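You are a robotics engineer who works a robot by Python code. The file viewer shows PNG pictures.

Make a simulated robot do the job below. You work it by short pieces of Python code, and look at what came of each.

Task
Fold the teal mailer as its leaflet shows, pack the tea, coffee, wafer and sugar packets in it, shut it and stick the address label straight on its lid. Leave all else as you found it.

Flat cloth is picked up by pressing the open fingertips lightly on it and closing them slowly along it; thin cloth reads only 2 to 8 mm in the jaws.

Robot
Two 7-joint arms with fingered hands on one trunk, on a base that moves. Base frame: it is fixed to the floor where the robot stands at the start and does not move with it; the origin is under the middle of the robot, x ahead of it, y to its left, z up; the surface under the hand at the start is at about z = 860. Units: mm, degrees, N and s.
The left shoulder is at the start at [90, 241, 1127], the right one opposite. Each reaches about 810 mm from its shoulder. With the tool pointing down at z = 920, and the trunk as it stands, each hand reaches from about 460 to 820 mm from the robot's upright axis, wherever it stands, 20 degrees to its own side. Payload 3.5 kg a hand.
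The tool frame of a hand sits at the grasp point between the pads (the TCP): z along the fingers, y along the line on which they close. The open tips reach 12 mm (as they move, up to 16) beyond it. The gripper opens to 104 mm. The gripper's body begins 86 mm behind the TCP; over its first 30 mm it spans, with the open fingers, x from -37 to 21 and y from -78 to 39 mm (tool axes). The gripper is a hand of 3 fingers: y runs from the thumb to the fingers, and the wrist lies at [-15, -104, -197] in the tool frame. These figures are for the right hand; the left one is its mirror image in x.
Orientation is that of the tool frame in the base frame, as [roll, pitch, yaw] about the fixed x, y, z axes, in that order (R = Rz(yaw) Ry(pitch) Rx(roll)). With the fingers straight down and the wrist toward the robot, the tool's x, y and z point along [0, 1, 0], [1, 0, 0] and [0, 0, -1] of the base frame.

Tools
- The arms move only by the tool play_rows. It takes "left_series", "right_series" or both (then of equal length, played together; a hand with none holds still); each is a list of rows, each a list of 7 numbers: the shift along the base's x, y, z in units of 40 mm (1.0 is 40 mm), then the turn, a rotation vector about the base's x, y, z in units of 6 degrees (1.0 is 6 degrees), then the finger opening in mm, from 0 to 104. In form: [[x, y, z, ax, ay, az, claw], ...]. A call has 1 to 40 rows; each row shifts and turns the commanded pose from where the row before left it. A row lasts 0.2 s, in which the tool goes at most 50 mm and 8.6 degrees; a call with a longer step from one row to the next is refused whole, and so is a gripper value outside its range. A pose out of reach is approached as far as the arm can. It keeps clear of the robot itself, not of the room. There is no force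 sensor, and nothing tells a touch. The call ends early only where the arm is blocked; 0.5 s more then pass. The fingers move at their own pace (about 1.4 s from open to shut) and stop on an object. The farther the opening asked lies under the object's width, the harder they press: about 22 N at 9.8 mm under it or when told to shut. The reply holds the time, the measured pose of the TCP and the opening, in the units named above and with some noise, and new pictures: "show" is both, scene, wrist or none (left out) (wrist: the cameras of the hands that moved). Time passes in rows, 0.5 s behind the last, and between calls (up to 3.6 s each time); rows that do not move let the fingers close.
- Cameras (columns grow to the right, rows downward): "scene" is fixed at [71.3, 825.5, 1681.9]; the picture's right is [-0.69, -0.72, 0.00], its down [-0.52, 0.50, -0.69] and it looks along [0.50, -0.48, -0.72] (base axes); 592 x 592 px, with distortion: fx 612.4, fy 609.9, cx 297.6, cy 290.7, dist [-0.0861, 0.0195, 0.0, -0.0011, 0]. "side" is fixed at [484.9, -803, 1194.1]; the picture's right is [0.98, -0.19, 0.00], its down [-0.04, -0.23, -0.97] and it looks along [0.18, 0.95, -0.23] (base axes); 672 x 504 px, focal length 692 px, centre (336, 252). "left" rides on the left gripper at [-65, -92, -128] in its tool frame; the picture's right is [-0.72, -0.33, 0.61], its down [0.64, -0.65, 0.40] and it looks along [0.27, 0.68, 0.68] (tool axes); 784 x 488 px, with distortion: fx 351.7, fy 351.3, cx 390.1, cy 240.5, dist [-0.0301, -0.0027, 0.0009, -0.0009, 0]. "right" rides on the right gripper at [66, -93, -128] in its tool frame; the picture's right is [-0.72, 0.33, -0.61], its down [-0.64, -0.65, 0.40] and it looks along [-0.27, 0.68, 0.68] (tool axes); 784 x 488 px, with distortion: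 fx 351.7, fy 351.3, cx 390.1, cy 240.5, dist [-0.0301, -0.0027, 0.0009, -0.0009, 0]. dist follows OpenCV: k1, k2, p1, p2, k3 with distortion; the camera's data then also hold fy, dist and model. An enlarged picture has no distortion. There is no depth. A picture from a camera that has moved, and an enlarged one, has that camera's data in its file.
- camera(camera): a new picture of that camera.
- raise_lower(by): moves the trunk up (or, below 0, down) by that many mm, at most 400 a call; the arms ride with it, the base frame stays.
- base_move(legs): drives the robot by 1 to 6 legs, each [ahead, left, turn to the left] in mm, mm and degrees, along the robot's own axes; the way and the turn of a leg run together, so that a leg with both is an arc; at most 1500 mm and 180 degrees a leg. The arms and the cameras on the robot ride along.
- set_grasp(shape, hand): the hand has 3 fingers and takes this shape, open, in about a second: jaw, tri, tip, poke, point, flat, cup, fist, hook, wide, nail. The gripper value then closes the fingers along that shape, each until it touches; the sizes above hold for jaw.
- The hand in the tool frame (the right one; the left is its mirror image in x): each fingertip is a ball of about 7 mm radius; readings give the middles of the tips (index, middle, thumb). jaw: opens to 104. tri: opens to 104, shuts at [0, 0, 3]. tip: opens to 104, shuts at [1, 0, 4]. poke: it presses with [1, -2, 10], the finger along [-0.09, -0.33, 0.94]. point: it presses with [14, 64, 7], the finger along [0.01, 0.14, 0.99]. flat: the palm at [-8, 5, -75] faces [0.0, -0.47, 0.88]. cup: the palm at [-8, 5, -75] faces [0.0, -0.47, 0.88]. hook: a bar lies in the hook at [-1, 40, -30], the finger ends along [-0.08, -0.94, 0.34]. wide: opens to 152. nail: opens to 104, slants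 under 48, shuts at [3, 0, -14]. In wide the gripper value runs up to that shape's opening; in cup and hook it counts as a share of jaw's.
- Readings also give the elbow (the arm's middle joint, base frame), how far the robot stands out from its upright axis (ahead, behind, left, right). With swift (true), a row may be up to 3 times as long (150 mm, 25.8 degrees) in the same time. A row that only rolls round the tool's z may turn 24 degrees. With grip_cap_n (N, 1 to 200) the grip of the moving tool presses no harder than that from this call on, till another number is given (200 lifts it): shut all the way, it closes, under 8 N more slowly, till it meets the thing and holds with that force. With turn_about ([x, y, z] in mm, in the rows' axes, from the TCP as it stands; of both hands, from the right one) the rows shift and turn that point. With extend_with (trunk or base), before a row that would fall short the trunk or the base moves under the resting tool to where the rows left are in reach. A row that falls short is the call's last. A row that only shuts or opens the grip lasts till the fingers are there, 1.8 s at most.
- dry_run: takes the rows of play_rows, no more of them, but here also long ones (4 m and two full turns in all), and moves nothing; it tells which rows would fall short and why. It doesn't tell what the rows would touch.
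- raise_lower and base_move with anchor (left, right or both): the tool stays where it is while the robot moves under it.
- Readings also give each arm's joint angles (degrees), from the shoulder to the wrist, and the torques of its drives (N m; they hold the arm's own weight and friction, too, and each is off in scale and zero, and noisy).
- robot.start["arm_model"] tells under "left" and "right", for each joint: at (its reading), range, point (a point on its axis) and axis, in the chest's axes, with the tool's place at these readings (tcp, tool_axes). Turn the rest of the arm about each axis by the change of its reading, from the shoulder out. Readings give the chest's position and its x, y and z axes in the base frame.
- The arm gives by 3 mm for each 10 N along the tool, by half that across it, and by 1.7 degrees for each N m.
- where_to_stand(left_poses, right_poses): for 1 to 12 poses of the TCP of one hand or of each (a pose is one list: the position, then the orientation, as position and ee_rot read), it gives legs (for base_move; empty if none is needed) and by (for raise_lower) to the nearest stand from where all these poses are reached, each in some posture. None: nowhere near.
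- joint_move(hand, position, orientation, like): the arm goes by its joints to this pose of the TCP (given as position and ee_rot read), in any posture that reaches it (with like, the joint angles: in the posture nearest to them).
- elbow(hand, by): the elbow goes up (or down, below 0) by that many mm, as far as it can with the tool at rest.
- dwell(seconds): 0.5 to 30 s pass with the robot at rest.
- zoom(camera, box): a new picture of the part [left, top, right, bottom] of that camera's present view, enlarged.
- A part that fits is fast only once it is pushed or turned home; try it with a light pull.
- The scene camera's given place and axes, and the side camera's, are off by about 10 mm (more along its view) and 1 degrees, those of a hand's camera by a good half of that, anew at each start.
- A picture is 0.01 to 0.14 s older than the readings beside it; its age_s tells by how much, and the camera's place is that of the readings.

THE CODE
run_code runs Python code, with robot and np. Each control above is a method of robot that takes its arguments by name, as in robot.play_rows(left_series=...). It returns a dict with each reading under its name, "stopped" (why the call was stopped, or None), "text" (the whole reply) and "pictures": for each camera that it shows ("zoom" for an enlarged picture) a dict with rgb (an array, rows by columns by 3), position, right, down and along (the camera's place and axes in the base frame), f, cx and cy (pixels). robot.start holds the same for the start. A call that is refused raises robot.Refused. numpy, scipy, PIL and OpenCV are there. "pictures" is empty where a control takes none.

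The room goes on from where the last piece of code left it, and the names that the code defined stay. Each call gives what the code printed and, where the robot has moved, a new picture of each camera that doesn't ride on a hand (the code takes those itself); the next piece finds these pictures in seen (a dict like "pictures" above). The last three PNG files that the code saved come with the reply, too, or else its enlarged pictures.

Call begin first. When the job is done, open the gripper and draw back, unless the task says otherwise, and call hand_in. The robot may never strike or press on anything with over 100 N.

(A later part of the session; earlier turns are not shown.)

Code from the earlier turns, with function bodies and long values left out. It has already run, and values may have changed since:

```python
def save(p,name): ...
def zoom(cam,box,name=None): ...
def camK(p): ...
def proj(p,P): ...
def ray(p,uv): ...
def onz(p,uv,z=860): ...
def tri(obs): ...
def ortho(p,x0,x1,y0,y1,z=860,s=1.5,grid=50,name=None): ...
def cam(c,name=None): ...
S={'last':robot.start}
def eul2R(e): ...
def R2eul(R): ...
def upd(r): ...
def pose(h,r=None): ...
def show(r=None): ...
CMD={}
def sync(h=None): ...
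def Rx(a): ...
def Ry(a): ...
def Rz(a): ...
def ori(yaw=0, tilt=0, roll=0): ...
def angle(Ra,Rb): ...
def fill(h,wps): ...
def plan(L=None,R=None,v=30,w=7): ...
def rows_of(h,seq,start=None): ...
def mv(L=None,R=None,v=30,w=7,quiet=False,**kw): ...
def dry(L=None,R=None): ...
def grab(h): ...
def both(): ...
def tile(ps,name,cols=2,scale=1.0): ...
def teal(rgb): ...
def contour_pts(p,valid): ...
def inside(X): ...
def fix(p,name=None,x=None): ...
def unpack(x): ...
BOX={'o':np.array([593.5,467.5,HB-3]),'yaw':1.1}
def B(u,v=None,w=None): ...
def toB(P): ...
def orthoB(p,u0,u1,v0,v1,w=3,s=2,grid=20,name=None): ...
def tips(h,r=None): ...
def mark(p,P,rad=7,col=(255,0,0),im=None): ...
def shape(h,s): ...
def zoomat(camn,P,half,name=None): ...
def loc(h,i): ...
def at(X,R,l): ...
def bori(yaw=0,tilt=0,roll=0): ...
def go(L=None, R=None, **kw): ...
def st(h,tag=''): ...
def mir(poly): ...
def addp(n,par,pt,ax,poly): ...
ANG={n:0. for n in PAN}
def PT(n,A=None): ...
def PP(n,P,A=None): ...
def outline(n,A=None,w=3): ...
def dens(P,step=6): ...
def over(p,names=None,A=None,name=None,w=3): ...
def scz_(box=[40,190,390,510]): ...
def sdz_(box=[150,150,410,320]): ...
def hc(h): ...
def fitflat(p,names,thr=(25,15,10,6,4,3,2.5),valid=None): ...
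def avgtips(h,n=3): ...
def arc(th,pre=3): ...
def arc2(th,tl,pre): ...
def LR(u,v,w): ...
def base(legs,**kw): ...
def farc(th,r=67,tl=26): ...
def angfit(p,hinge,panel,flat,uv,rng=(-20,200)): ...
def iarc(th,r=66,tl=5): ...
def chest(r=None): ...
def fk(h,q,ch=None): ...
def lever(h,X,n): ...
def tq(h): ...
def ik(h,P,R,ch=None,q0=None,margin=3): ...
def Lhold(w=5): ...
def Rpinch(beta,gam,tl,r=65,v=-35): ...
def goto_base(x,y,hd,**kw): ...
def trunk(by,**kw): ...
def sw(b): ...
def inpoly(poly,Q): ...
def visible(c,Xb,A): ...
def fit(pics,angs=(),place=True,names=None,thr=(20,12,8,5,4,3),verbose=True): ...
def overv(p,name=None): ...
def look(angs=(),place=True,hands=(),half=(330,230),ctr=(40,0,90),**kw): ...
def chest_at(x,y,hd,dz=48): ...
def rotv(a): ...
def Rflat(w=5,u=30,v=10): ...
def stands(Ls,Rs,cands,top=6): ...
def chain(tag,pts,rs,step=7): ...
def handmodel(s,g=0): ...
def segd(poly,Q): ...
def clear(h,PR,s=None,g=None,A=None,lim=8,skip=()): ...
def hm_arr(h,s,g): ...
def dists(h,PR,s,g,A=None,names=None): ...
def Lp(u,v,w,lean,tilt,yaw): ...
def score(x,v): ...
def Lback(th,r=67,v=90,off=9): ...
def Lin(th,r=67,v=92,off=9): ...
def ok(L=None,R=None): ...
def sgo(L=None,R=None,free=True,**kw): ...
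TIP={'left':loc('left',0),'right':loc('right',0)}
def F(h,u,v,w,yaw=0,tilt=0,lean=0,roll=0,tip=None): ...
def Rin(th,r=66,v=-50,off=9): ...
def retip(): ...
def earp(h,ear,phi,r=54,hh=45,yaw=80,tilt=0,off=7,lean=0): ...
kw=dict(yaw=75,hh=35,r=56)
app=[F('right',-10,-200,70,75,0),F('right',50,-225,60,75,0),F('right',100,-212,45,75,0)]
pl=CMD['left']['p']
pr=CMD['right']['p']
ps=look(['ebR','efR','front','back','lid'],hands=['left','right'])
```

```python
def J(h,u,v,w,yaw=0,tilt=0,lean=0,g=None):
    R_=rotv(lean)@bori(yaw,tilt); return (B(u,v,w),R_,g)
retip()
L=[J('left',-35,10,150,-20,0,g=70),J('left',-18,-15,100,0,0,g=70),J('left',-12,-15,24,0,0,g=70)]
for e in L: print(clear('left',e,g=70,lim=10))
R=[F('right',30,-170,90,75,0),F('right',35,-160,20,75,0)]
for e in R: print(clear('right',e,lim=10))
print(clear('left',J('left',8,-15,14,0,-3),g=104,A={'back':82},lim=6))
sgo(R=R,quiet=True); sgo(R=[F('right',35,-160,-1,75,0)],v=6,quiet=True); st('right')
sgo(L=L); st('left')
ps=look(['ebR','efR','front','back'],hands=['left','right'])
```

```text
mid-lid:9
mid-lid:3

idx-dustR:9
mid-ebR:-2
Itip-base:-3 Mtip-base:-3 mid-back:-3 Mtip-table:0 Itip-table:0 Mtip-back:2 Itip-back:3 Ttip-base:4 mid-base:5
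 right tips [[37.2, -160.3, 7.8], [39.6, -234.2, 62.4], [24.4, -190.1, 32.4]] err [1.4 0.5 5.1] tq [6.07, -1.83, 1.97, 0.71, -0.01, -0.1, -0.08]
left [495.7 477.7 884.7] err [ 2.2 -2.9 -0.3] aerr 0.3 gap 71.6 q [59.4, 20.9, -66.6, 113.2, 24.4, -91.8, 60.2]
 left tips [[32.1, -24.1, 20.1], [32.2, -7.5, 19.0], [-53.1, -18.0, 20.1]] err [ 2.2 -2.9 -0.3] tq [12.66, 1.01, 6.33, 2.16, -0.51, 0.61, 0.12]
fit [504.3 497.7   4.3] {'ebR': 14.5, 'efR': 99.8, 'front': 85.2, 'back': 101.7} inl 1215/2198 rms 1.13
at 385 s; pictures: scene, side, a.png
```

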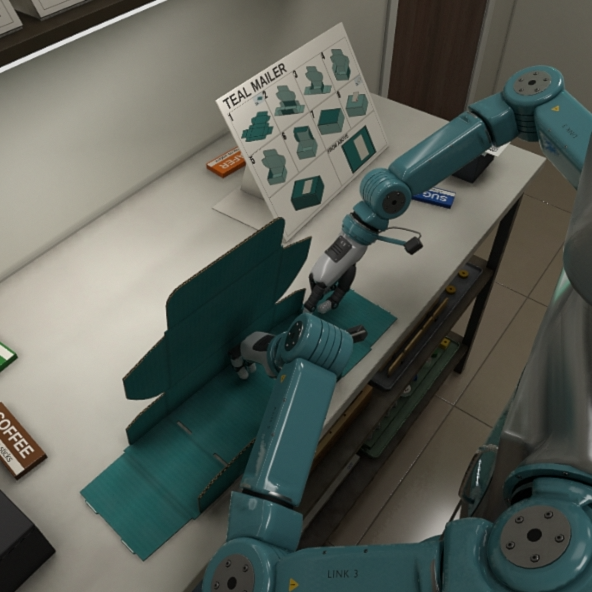

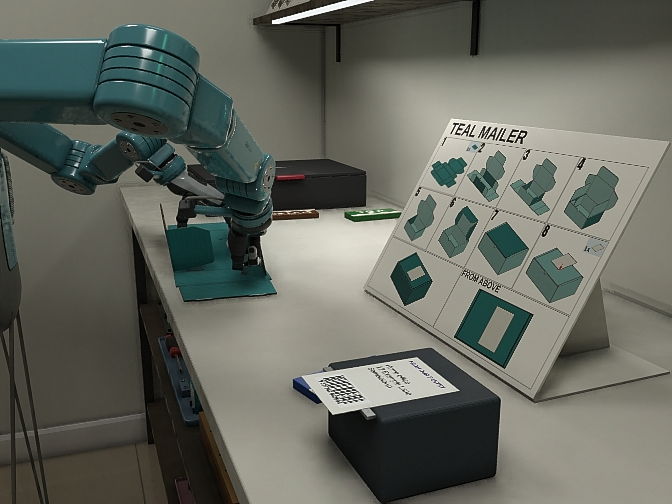

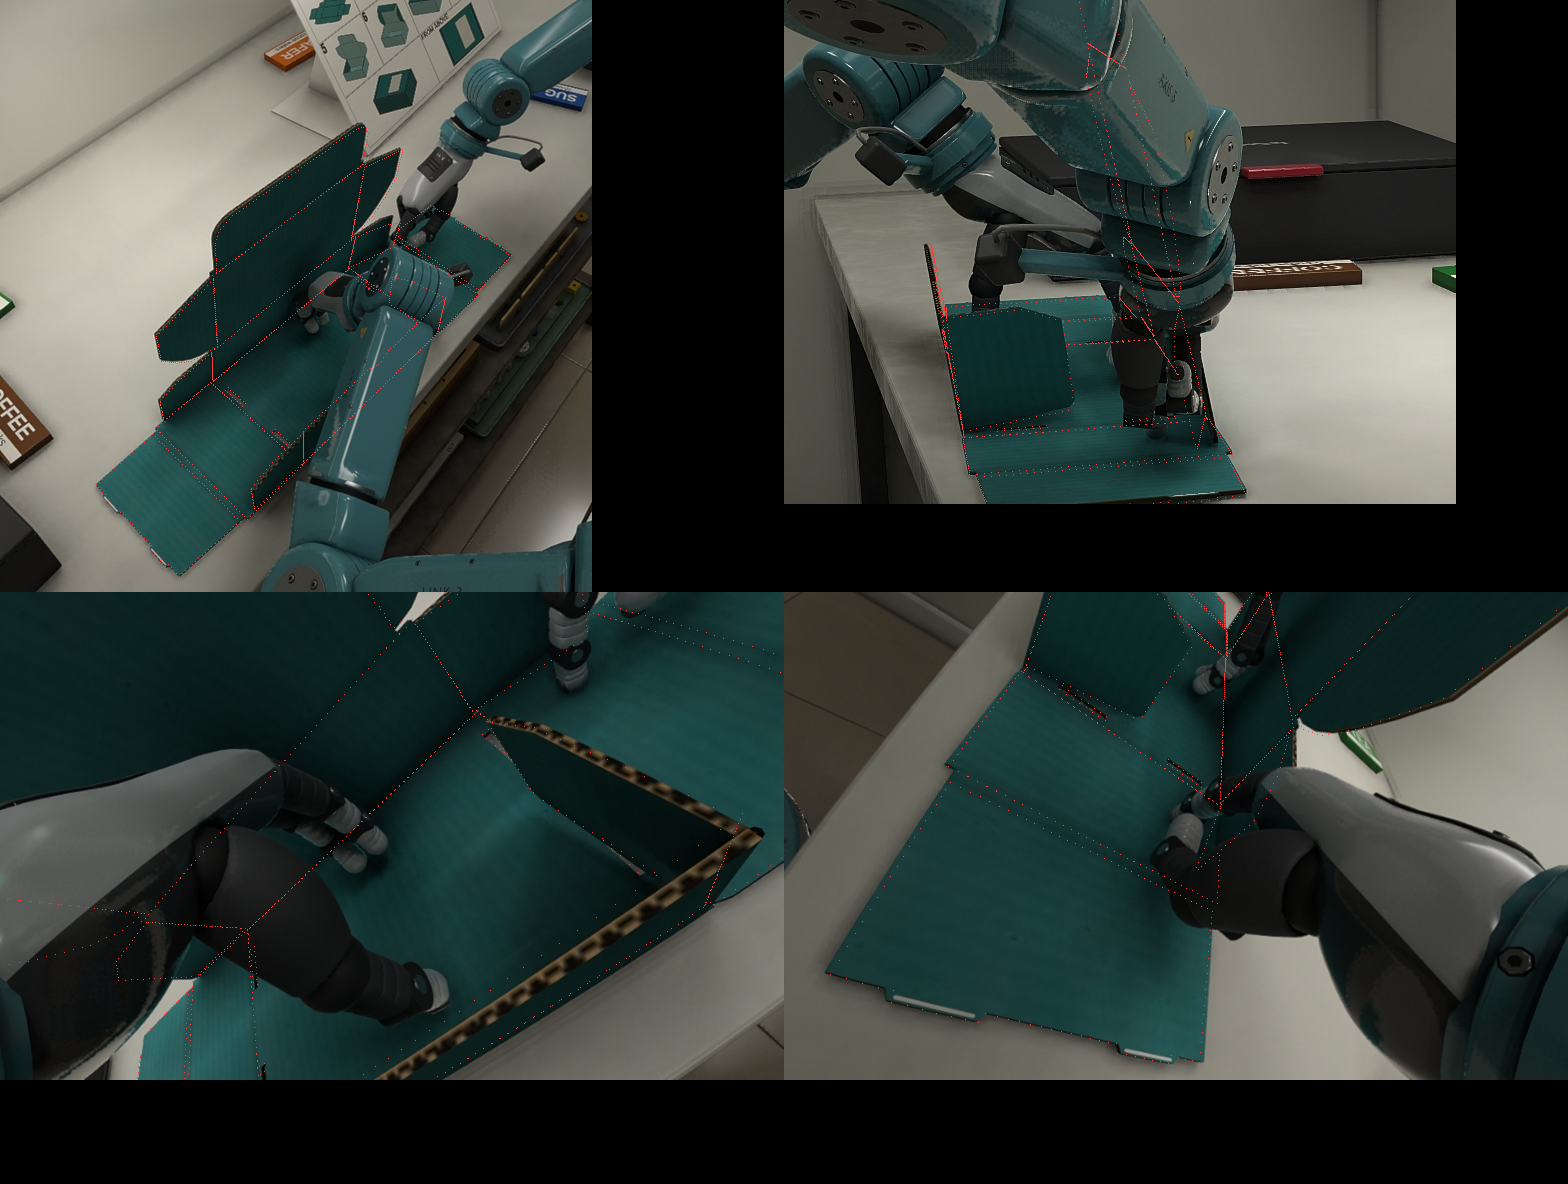

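```python
sgo(L=[J('left',-8,-15,38,0,0,g=104),J('left',21,-15,38,0,0)],v=5,quiet=True); upd(robot.dwell(seconds=1))
ANG['back']=72; look(['back'],hands=['left'])
mv(L=[J('left',6,-15,24,0,-2)],v=5,quiet=True)
ANG['back']=82; look(['back'],hands=['left'])
sgo(L=[J('left',6,-15,16,0,-2),J('left',6,-15,6,0,-2)],v=4,quiet=True); st('left')
ps=look(['ebR','efR','front','back'],hands=['left','right'])
```

```text
fit [506.4 498.4   4. ] {'back': 71.4} inl 1179/1900 rms 1.14
fit [506.5 498.4   4. ] {'back': 81.1} inl 1128/1865 rms 1.20
 left tips [[64.0, -22.6, 10.5], [64.1, -4.3, 9.0], [-52.6, -15.7, 12.0]] err [ 1.  -1.1  7.5] tq [7.73, 2.43, 2.87, -0.66, 0.46, 0.01, 0.18]
fit [506.1 499.    3.9] {'ebR': 16.6, 'efR': 99.3, 'front': 86.2, 'back': 78.5} inl 1326/2188 rms 1.21
at 392 s; pictures: scene, side, a.png
```

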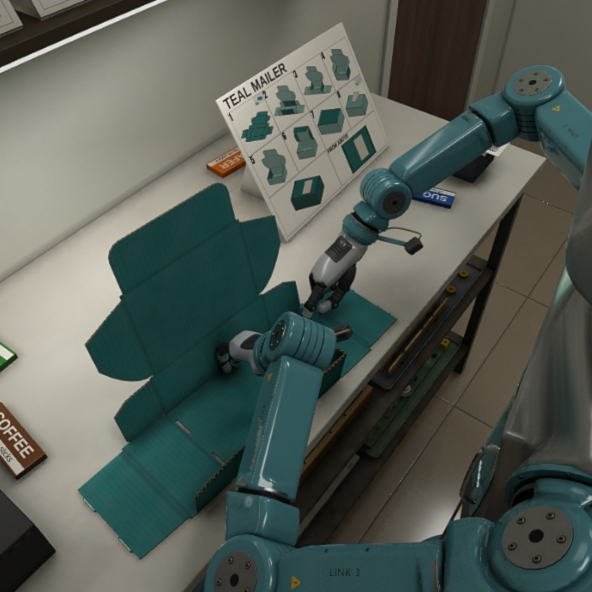

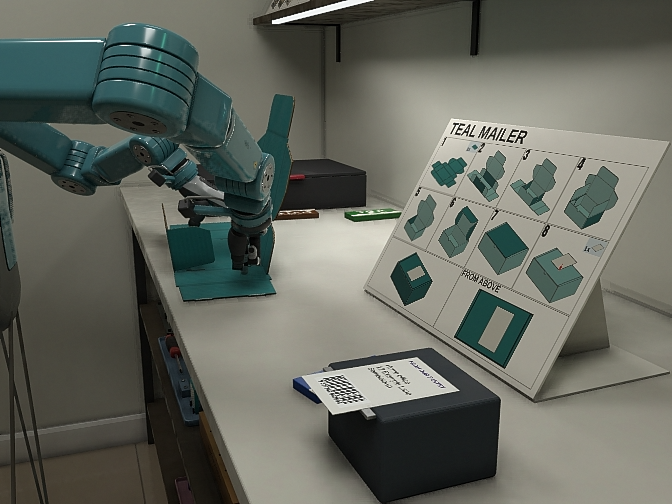

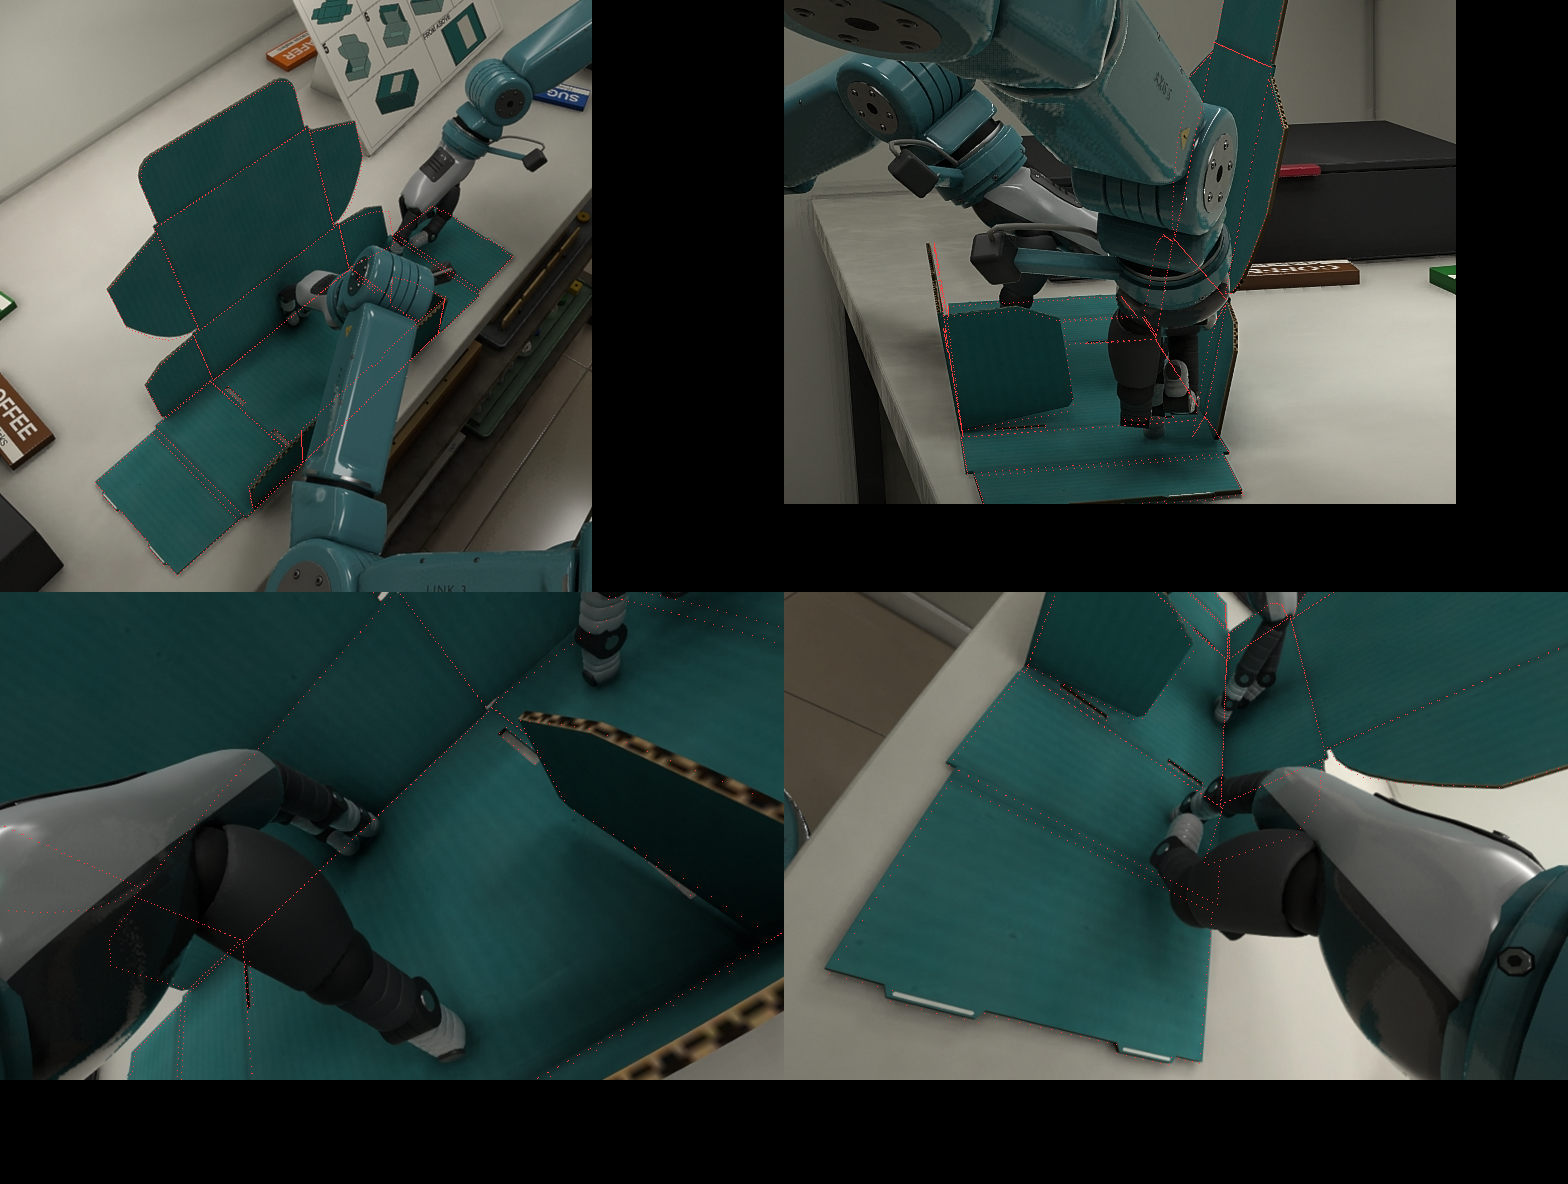

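```python
ANG['ebR']=4; ANG['efR']=96
mv(L=[J('left',6,-15,3,0,-2)],v=4,quiet=True)
def eb(p,h='right',e='ebR'): return earp(h,e,p,yaw=80,hh=np.interp(p,[0,60,100,140],[24,32,30,26]),r=56)
app=[F('right',35,-165,25,75,0),F('right',40,-225,40,78,0),F('right',105,-215,35,80,0),eb(-18)]
for e in app: print('app',clear('right',e,lim=8))
for p in (0,50,90,135): print(p,clear('right',eb(p),A={'ebR':p},lim=3))
sgo(R=app,v=20,quiet=True); retip()
sgo(R=[eb(p) for p in range(-10,51,10)],quiet=True); st('right')
ANG['ebR']=50; ps=look(['ebR','back'],hands=['left','right'])
```

```text
app 
app 
app 
app Ttip-ebR:8
0 idx-ebR:-9 Itip-ebR:1
50 Itip-ebR:-4 idx-ebR:-3
90 Itip-ebR:-5 idx-ebR:-2
135 Itip-ebR:-4 idx-ebR:0
 right tips [[42.8, -158.7, 39.6], [52.9, -230.6, 97.0], [33.6, -189.1, 65.9]] err [-1.8 -0.2  0. ] tq [9.16, -1.82, 4.54, 0.52, 0.64, 0.35, 0.03]
fit [510.1 497.7   4.8] {'ebR': 57.9, 'back': 79.1} inl 1410/2265 rms 1.16
at 399 s; pictures: scene, side, a.png
```

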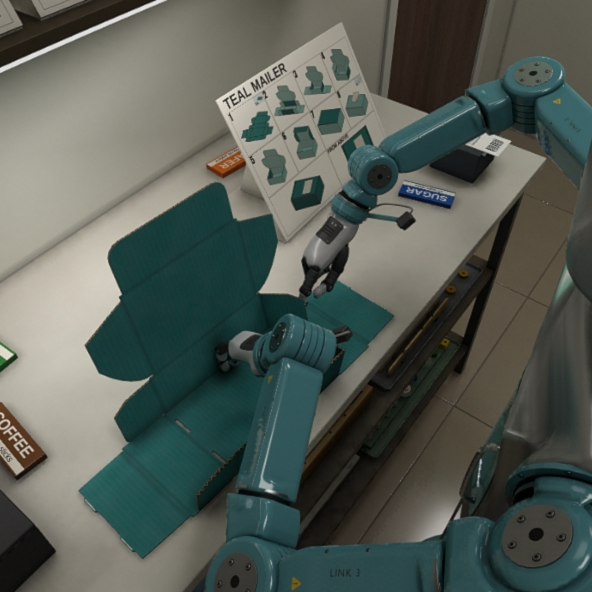

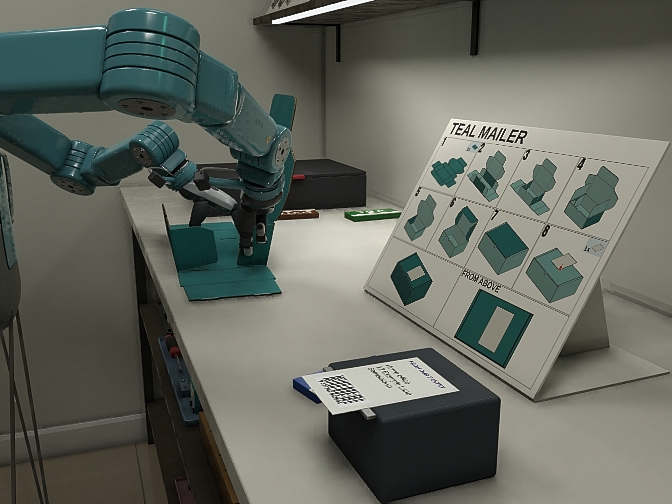

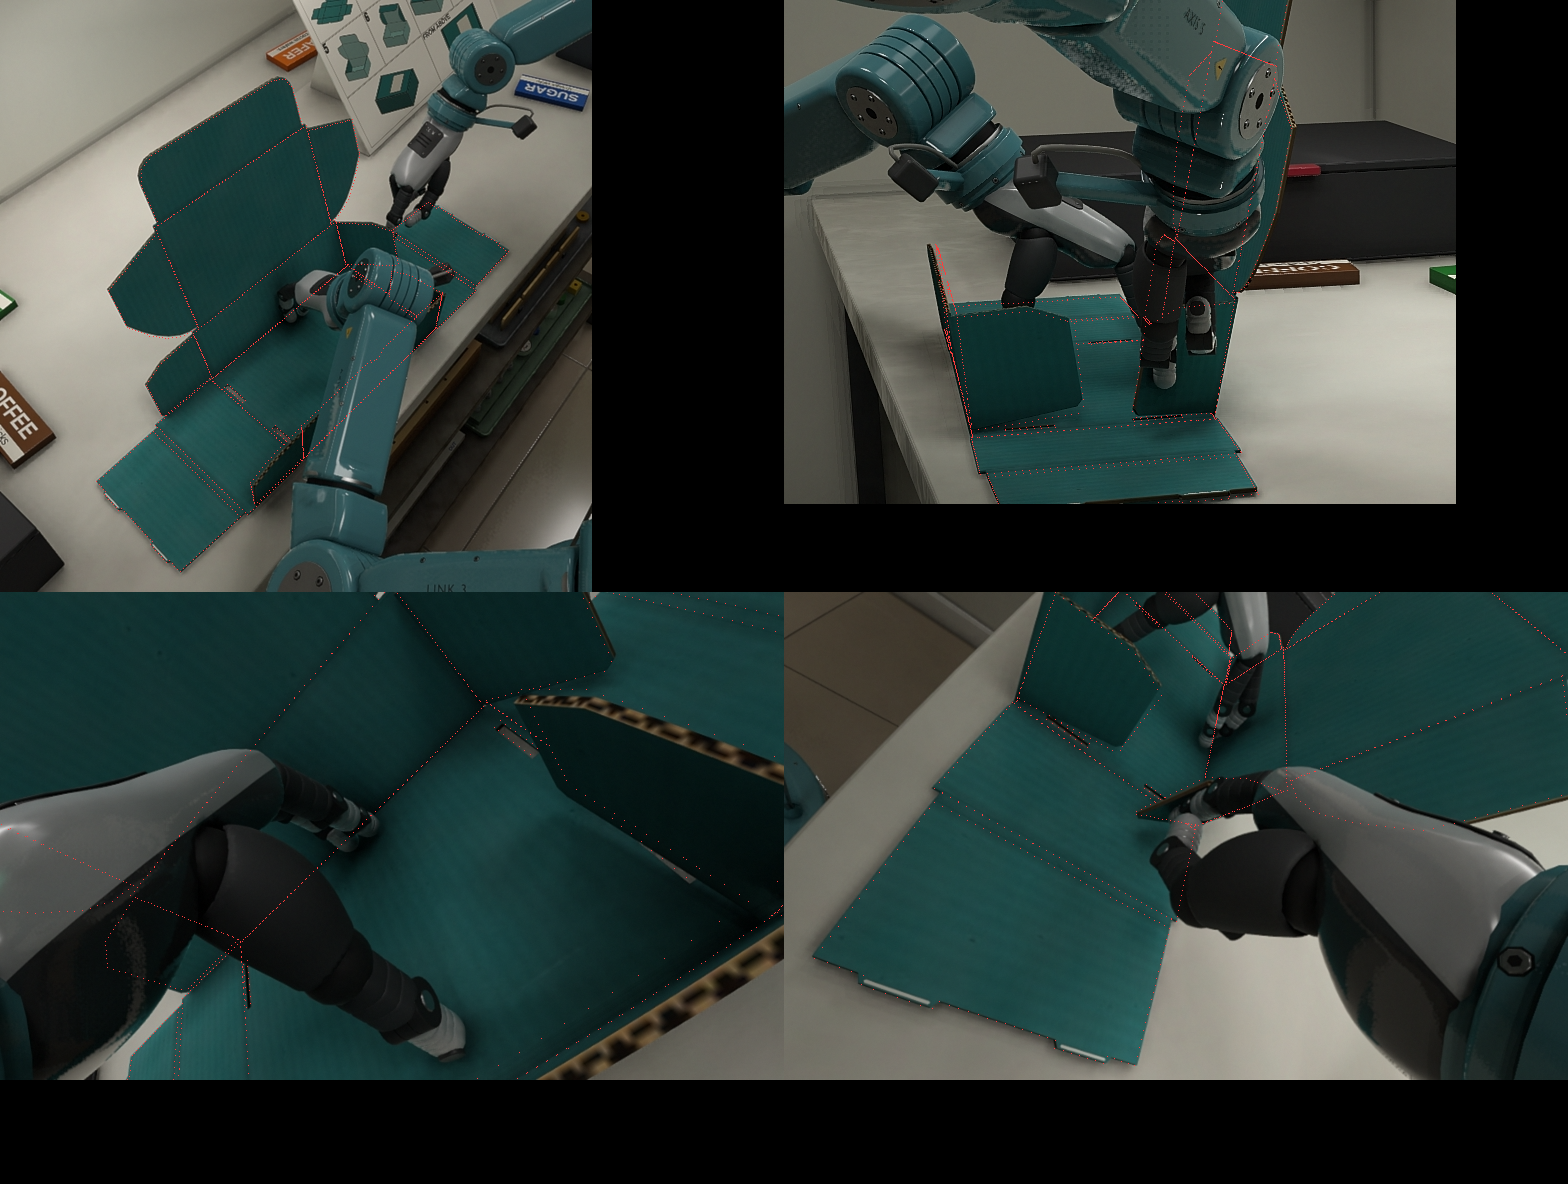

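```python
sgo(R=[eb(p) for p in list(range(60,131,10))],quiet=True); st('right')
ANG['ebR']=134; look(['ebR','back'],hands=['right','left']); upd(robot.dwell(seconds=2))
mv(R=[eb(p) for p in range(120,59,-10)],quiet=True)
ANG['ebR']=92; ps=look(['ebR','efR','front','back'],hands=['left','right'])
```

```text
right tips [[33.3, -86.9, 36.9], [43.0, -158.8, 94.3], [23.9, -117.3, 63.2]] err [ 0.1 -0.3 -0.8] tq [10.73, -0.2, 4.31, 0.4, 0.23, 0.68, 0.17]
fit [510.  497.5   4.9] {'ebR': 131.2, 'back': 79.2} inl 1375/2316 rms 1.24
fit [510.6 497.8   4.7] {'ebR': 100.0, 'efR': 98.7, 'front': 83.9, 'back': 77.9} inl 1474/2318 rms 1.18
at 405 s; pictures: scene, side, a.png
```

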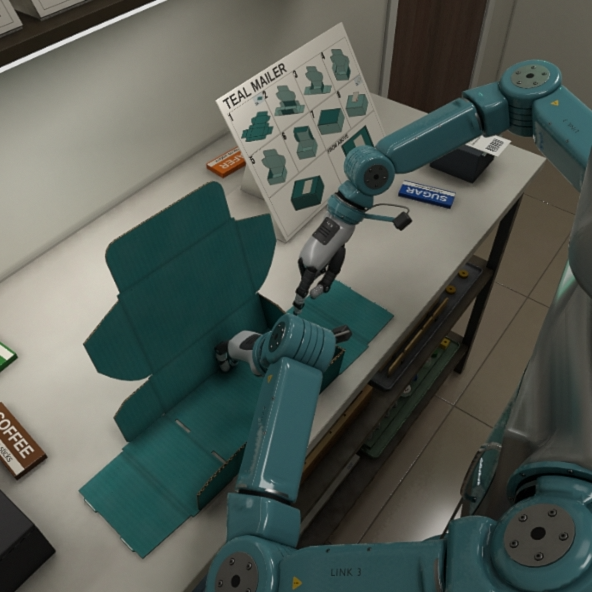

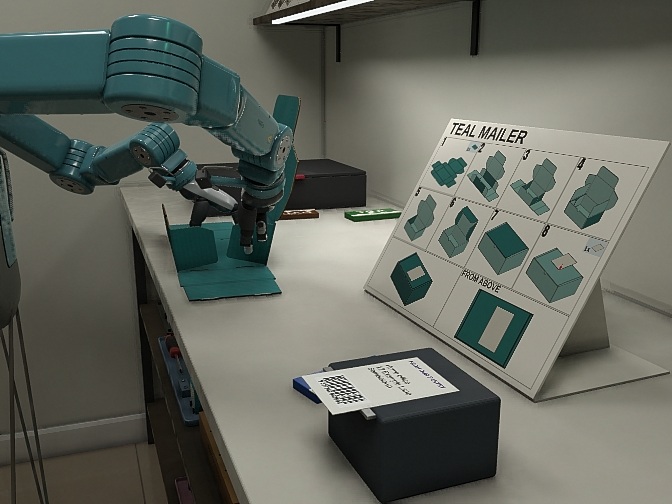

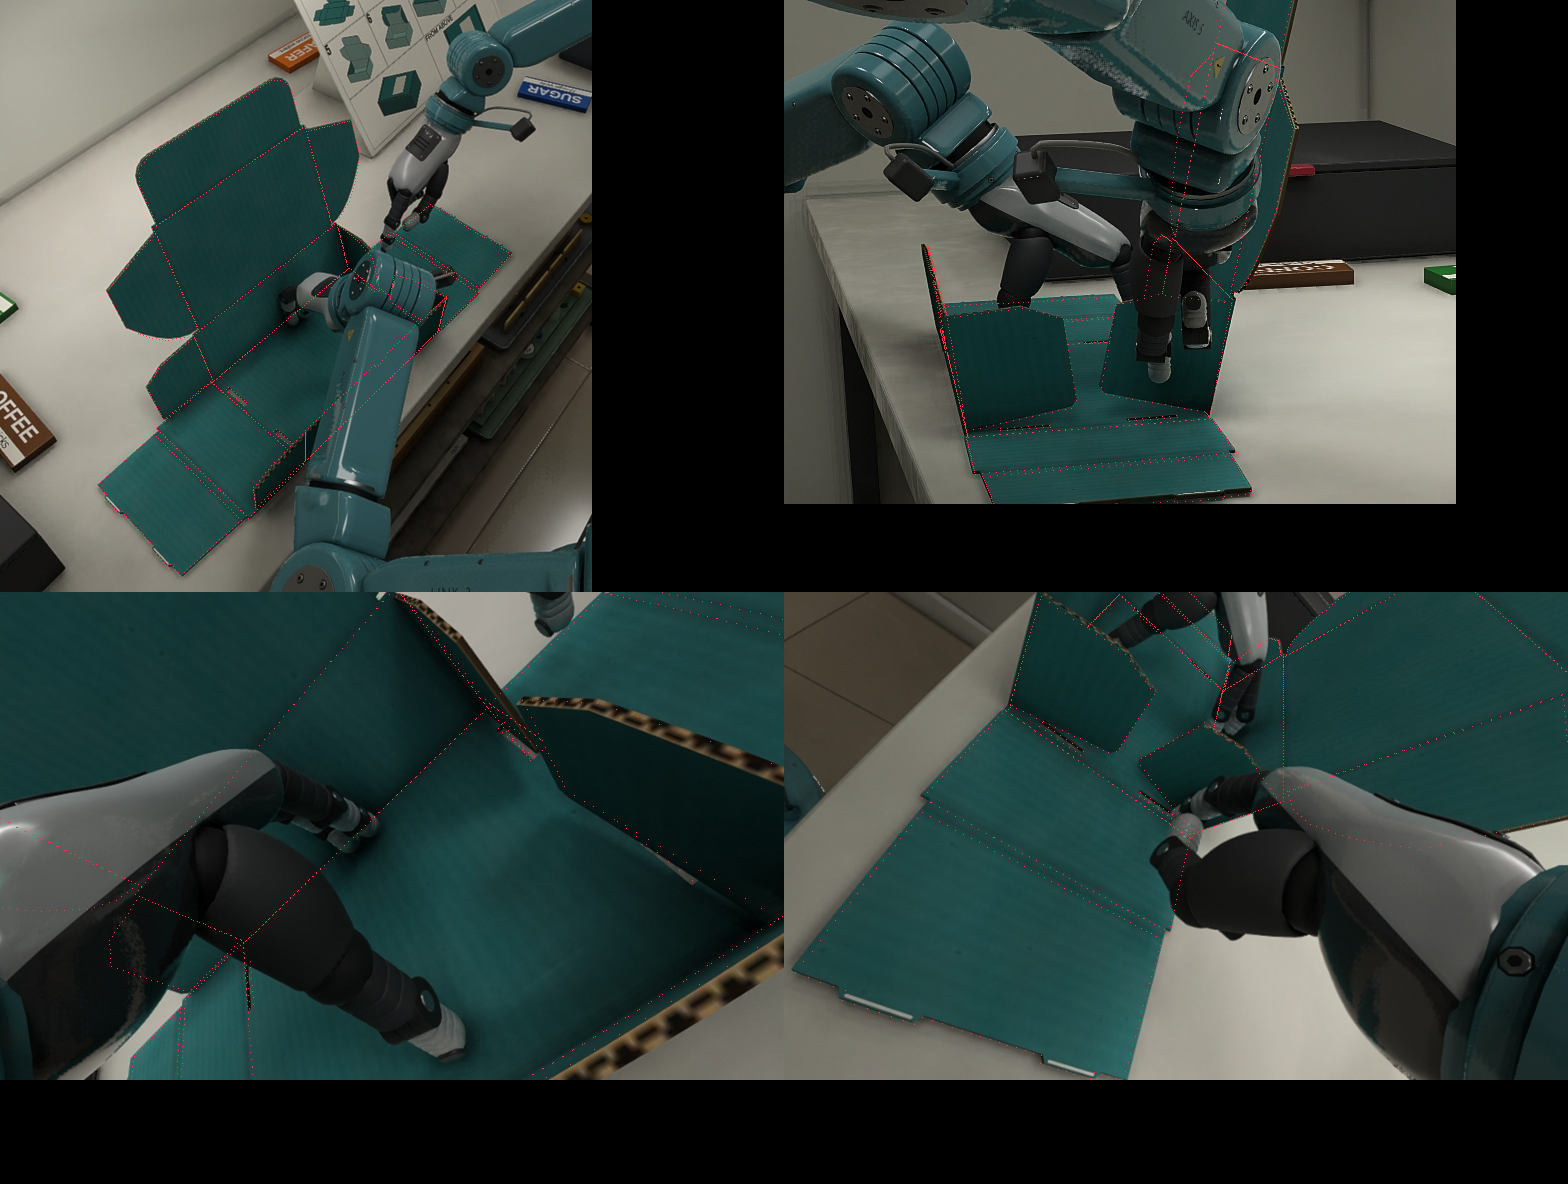

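```python
L=[J('left',0,-15,25,0,0),J('left',-10,-10,110,0,0),J('left',-70,120,170,-25,0)]
R=[F('right',30,-200,70,75,0),F('right',-40,-220,170,50,0)]
sgo(L=L,R=R,free=False,quiet=True)
goto_base(15,470,2); shape('left','point'); shape('right','jaw'); show()
ps=look(['ebR','efR','front','back','lid'],hands=['left','right'])
```

```text
base [13.7, 474.9, 2.1] None
left [464.5, 663.6, 1030.0] [-179.9, 0.0, 54.6] gap 0.2 point q [62.5, 47.9, -37.4, 126.0, 67.4, -89.2, 23.3] elb [256.7, 932.4, 1080.6]
right [395.1, 271.1, 1033.7] [-179.8, -0.1, 129.8] gap 93.9 jaw q [130.9, 77.2, -113.6, 143.0, 82.5, -57.2, 32.0] elb [185.7, -49.6, 1228.2]
t 413.5 base [13.7, 474.9, 2.0] chest [65.6, 475.2, 1189.3] stopped None
fit [510.2 497.9   4.9] {'ebR': 93.6, 'efR': 96.5, 'front': 84.2, 'back': 82.1, 'lid': -1.5} inl 1987/2749 rms 1.09
at 416 s; pictures: scene, side, a.png
```

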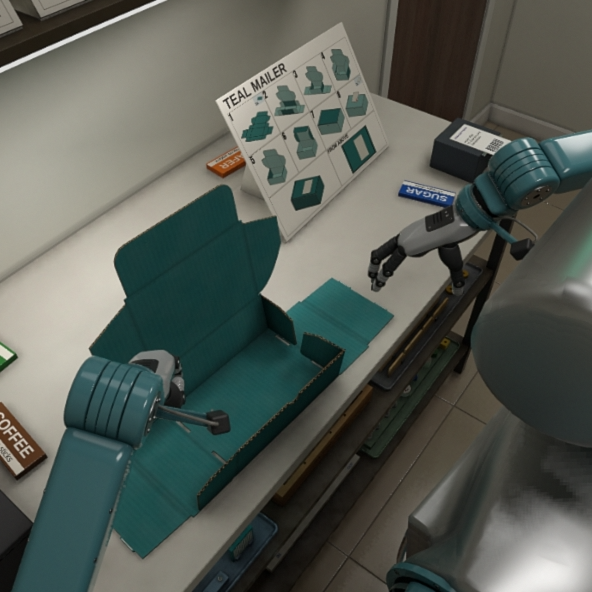

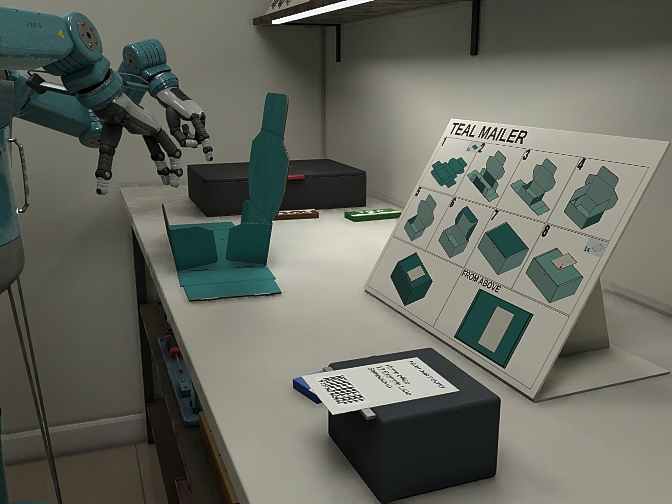

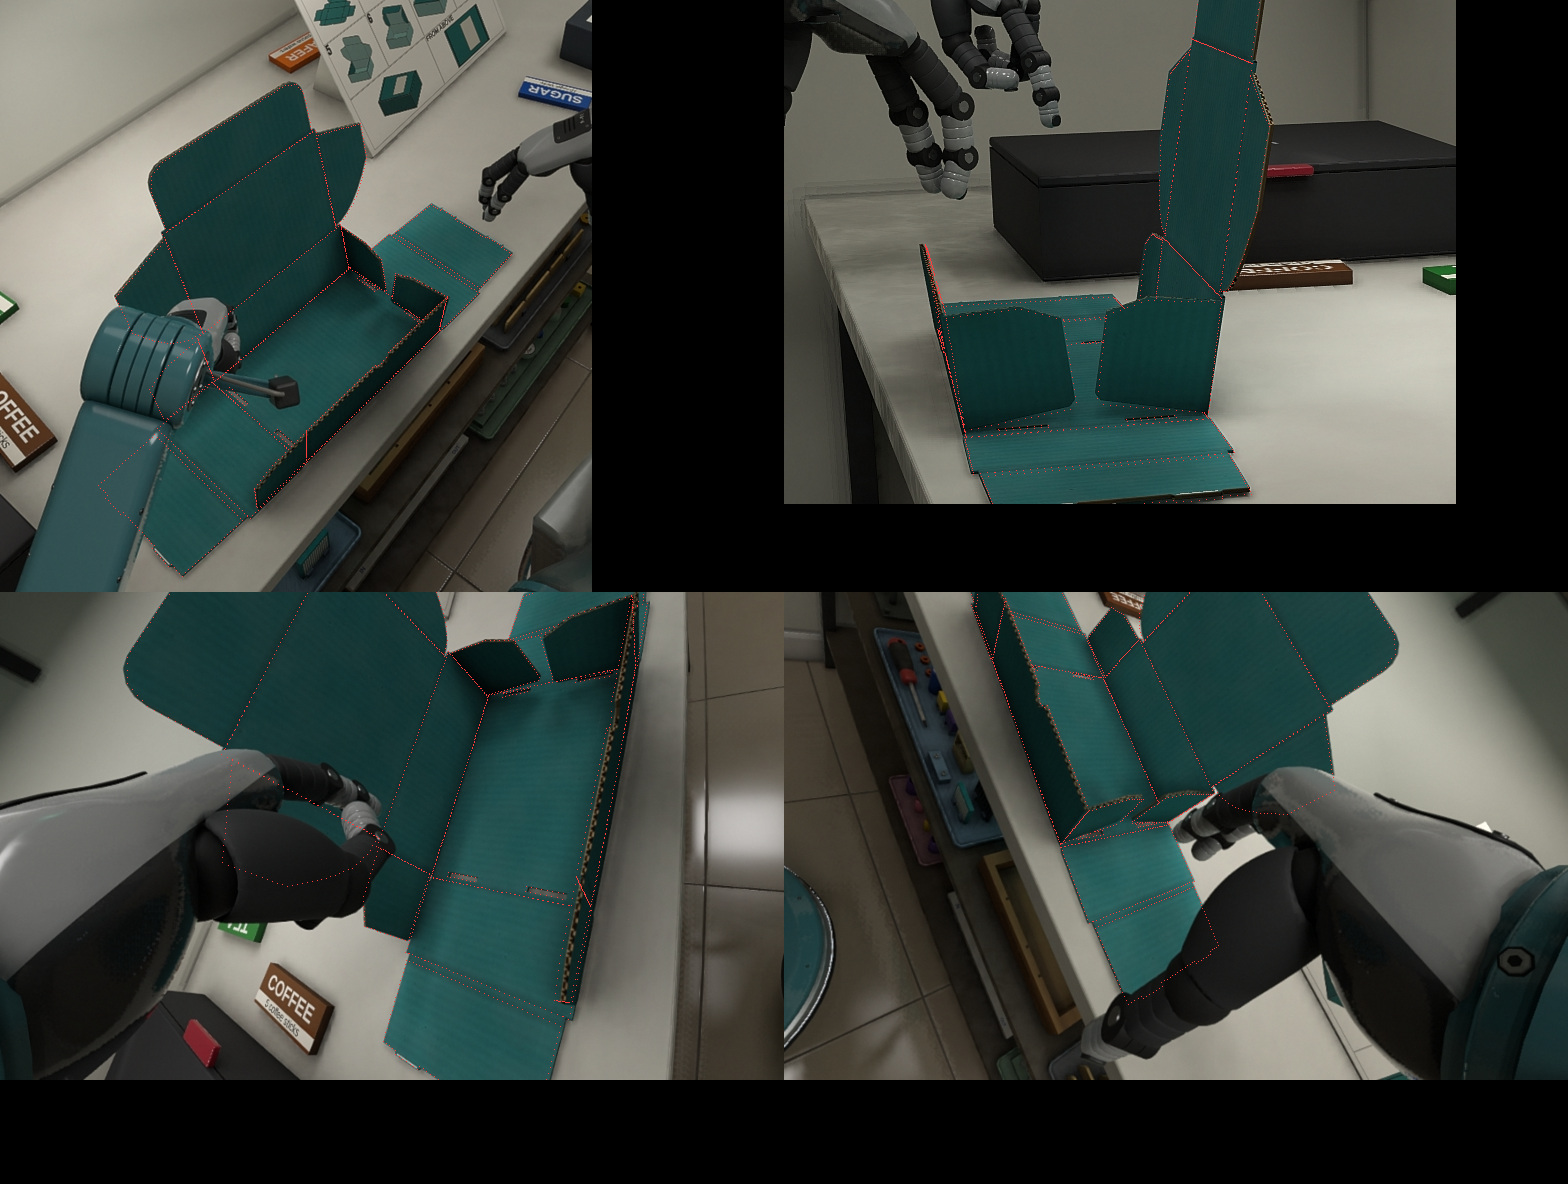

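```python
retip(); print(TIP)
R=[J('right',-30,-60,150,15,0,g=104),J('right',-2,10,110,0,0),J('right',0,10,26,0,0),J('right',4,10,20,0,-1)]
for e in R: print(clear('right',e,g=104,lim=8))
L=[F('left',20,230,130,-60,0),F('left',60,230,50,-78,0),F('left',105,215,35,-80,0),eb(-18,'left','ebL')]
for e in L: print('L',clear('left',e,lim=15))
print(ok(L=L+[eb(p,'left','ebL') for p in (0,60,130)]))
sgo(L=L[:1],quiet=True)
sgo(R=R,v=20,quiet=True); sgo(R=[J('right',4,10,3,0,-1)],v=4,quiet=True); st('right')
sgo(L=L[1:],v=20,quiet=True); retip(); st('left')
sgo(L=[eb(p,'left','ebL') for p in range(-10,51,10)],quiet=True); st('left')
ANG['ebL']=55; ps=look(['ebL','back'],hands=['left','right'])
```

```text
{'left': array([-13.7,  63.2,   0.4]), 'right': array([13.1, 62.9,  0.2])}


mid-back:8
mid-back:3 Itip-base:5 Mtip-base:5 Mtip-back:7 Ttip-base:8 Itip-back:8 Itip-table:8
L 
L 
L 
L Ttip-ebL:4 idx-ebL:9 thumb-ebL:10
True
 right tips [[63.4, 15.9, 9.8], [62.8, -1.3, 10.1], [-54.4, 9.5, 10.6]] err [0.5 0.1 9.4] tq [6.51, 0.11, 0.6, 0.4, 1.12, 0.28, 0.08]
 left tips [[104.1, 166.9, 22.3], [114.4, 240.1, 79.6], [95.3, 197.9, 49.7]] err [-0.9  0.7  0.4] tq [16.86, 3.22, 5.55, 2.28, 0.59, 0.24, 0.15]
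 left tips [[45.1, 159.6, 35.8], [54.5, 231.6, 93.5], [35.5, 189.5, 63.4]] err [ 0.8  0.7 -0.9] tq [13.9, 4.45, 6.39, 2.23, 0.68, 0.53, 0.22]
fit [510.4 497.4   4.9] {'ebL': 50.3, 'back': 84.2} inl 1424/2104 rms 1.19
at 439 s; pictures: scene, side, a.png
```

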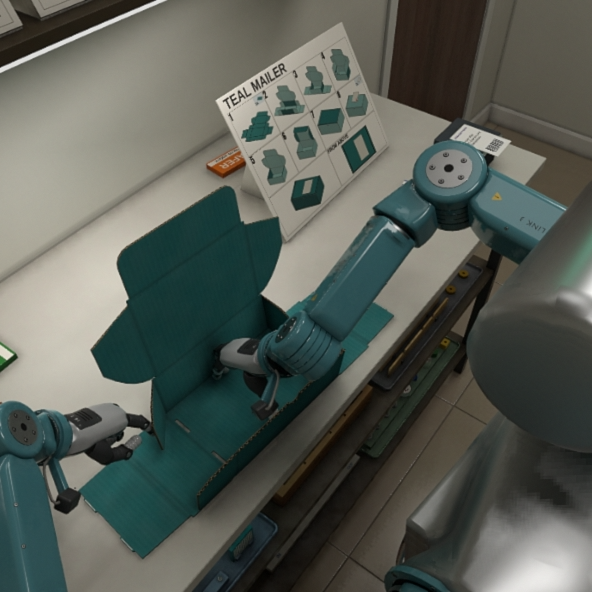

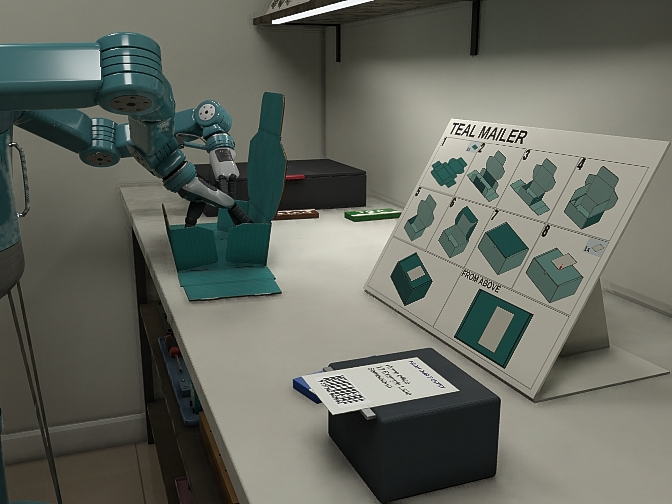

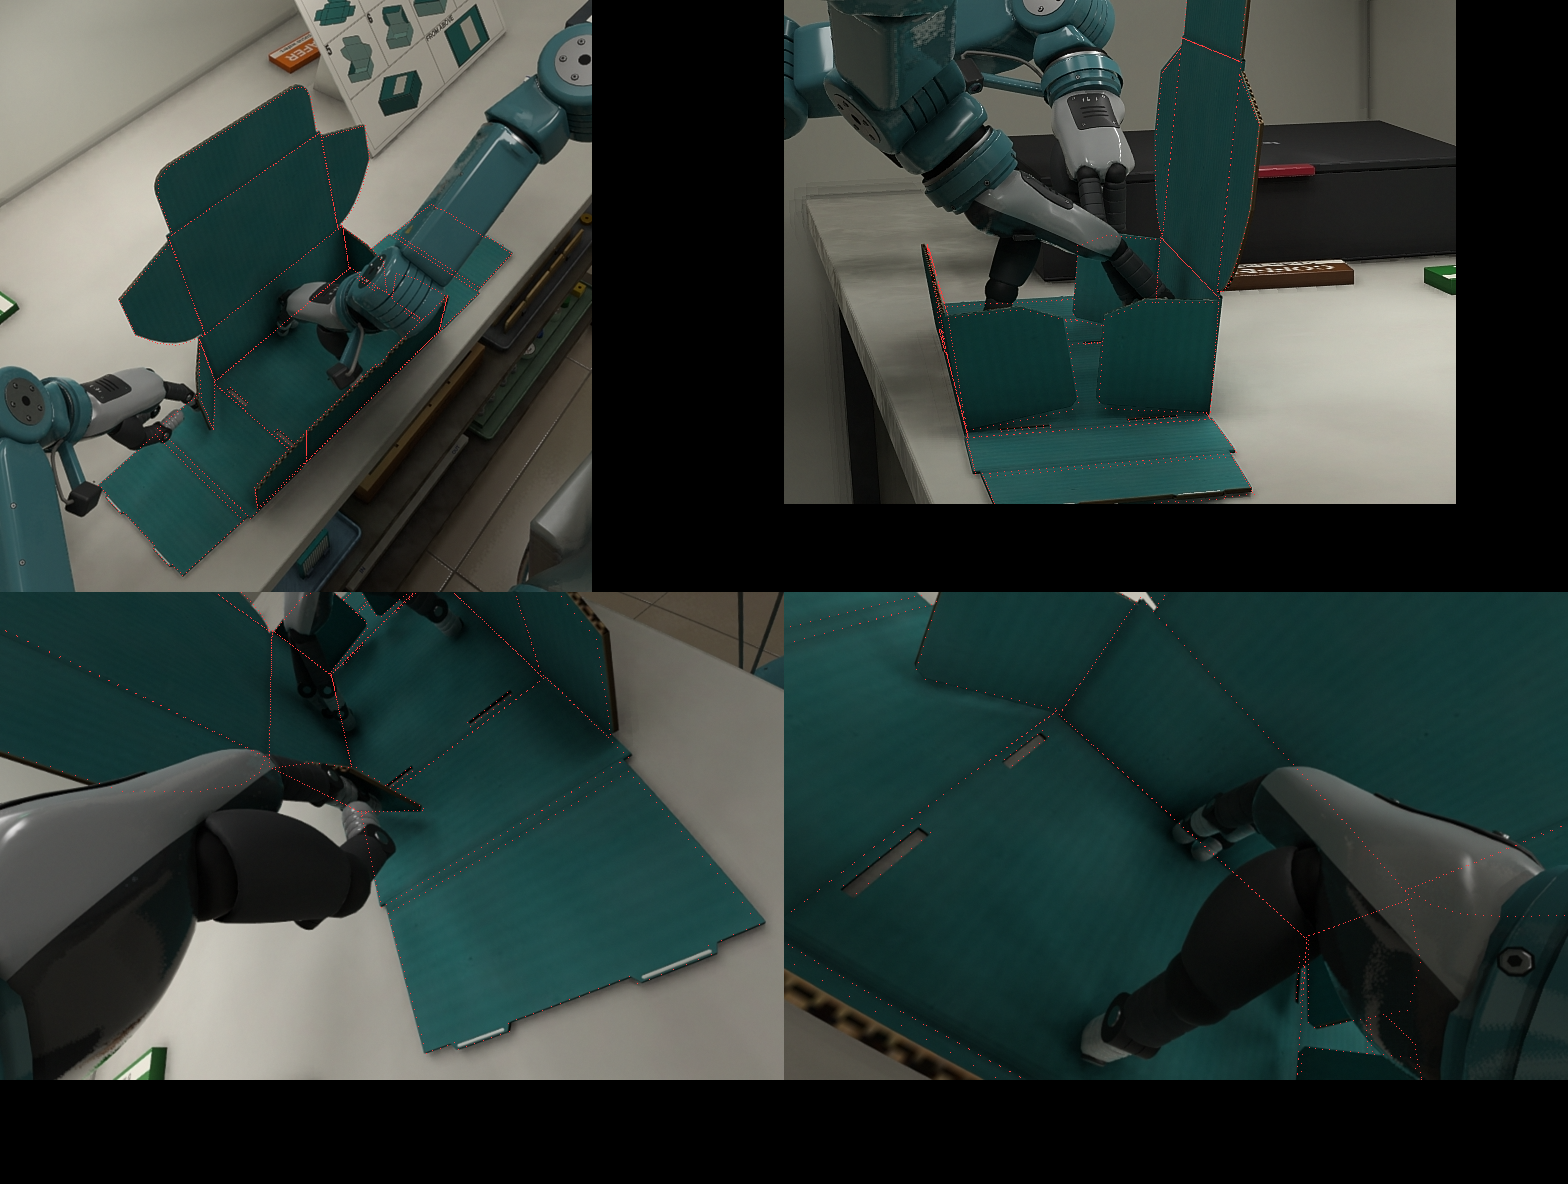

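```python
sgo(L=[eb(p,'left','ebL') for p in list(range(60,131,10))+[132]],quiet=True); st('left')
ANG['ebL']=132; look(['ebL','back'],hands=['right','left']); upd(robot.dwell(seconds=2))
mv(L=[eb(p,'left','ebL') for p in range(120,59,-10)],quiet=True)
ANG['ebL']=95; ps=look(['ebL','ebR','efR','front','back'],hands=['left','right'])
```

```text
left tips [[30.4, 85.2, 35.2], [41.5, 156.9, 92.2], [22.2, 114.8, 62.2]] err [-0.8 -0.6  1.8] tq [14.09, 3.26, 6.41, 2.37, 0.41, 0.84, 0.14]
fit [510.4 498.1   4.9] {'ebL': 132.4, 'back': 83.1} inl 1384/2174 rms 1.20
fit [510.5 498.1   4.9] {'ebL': 99.7, 'ebR': 92.2, 'efR': 105.6, 'front': 84.8, 'back': 82.9} inl 1478/2201 rms 1.13
at 455 s; pictures: scene, side, a.png
```

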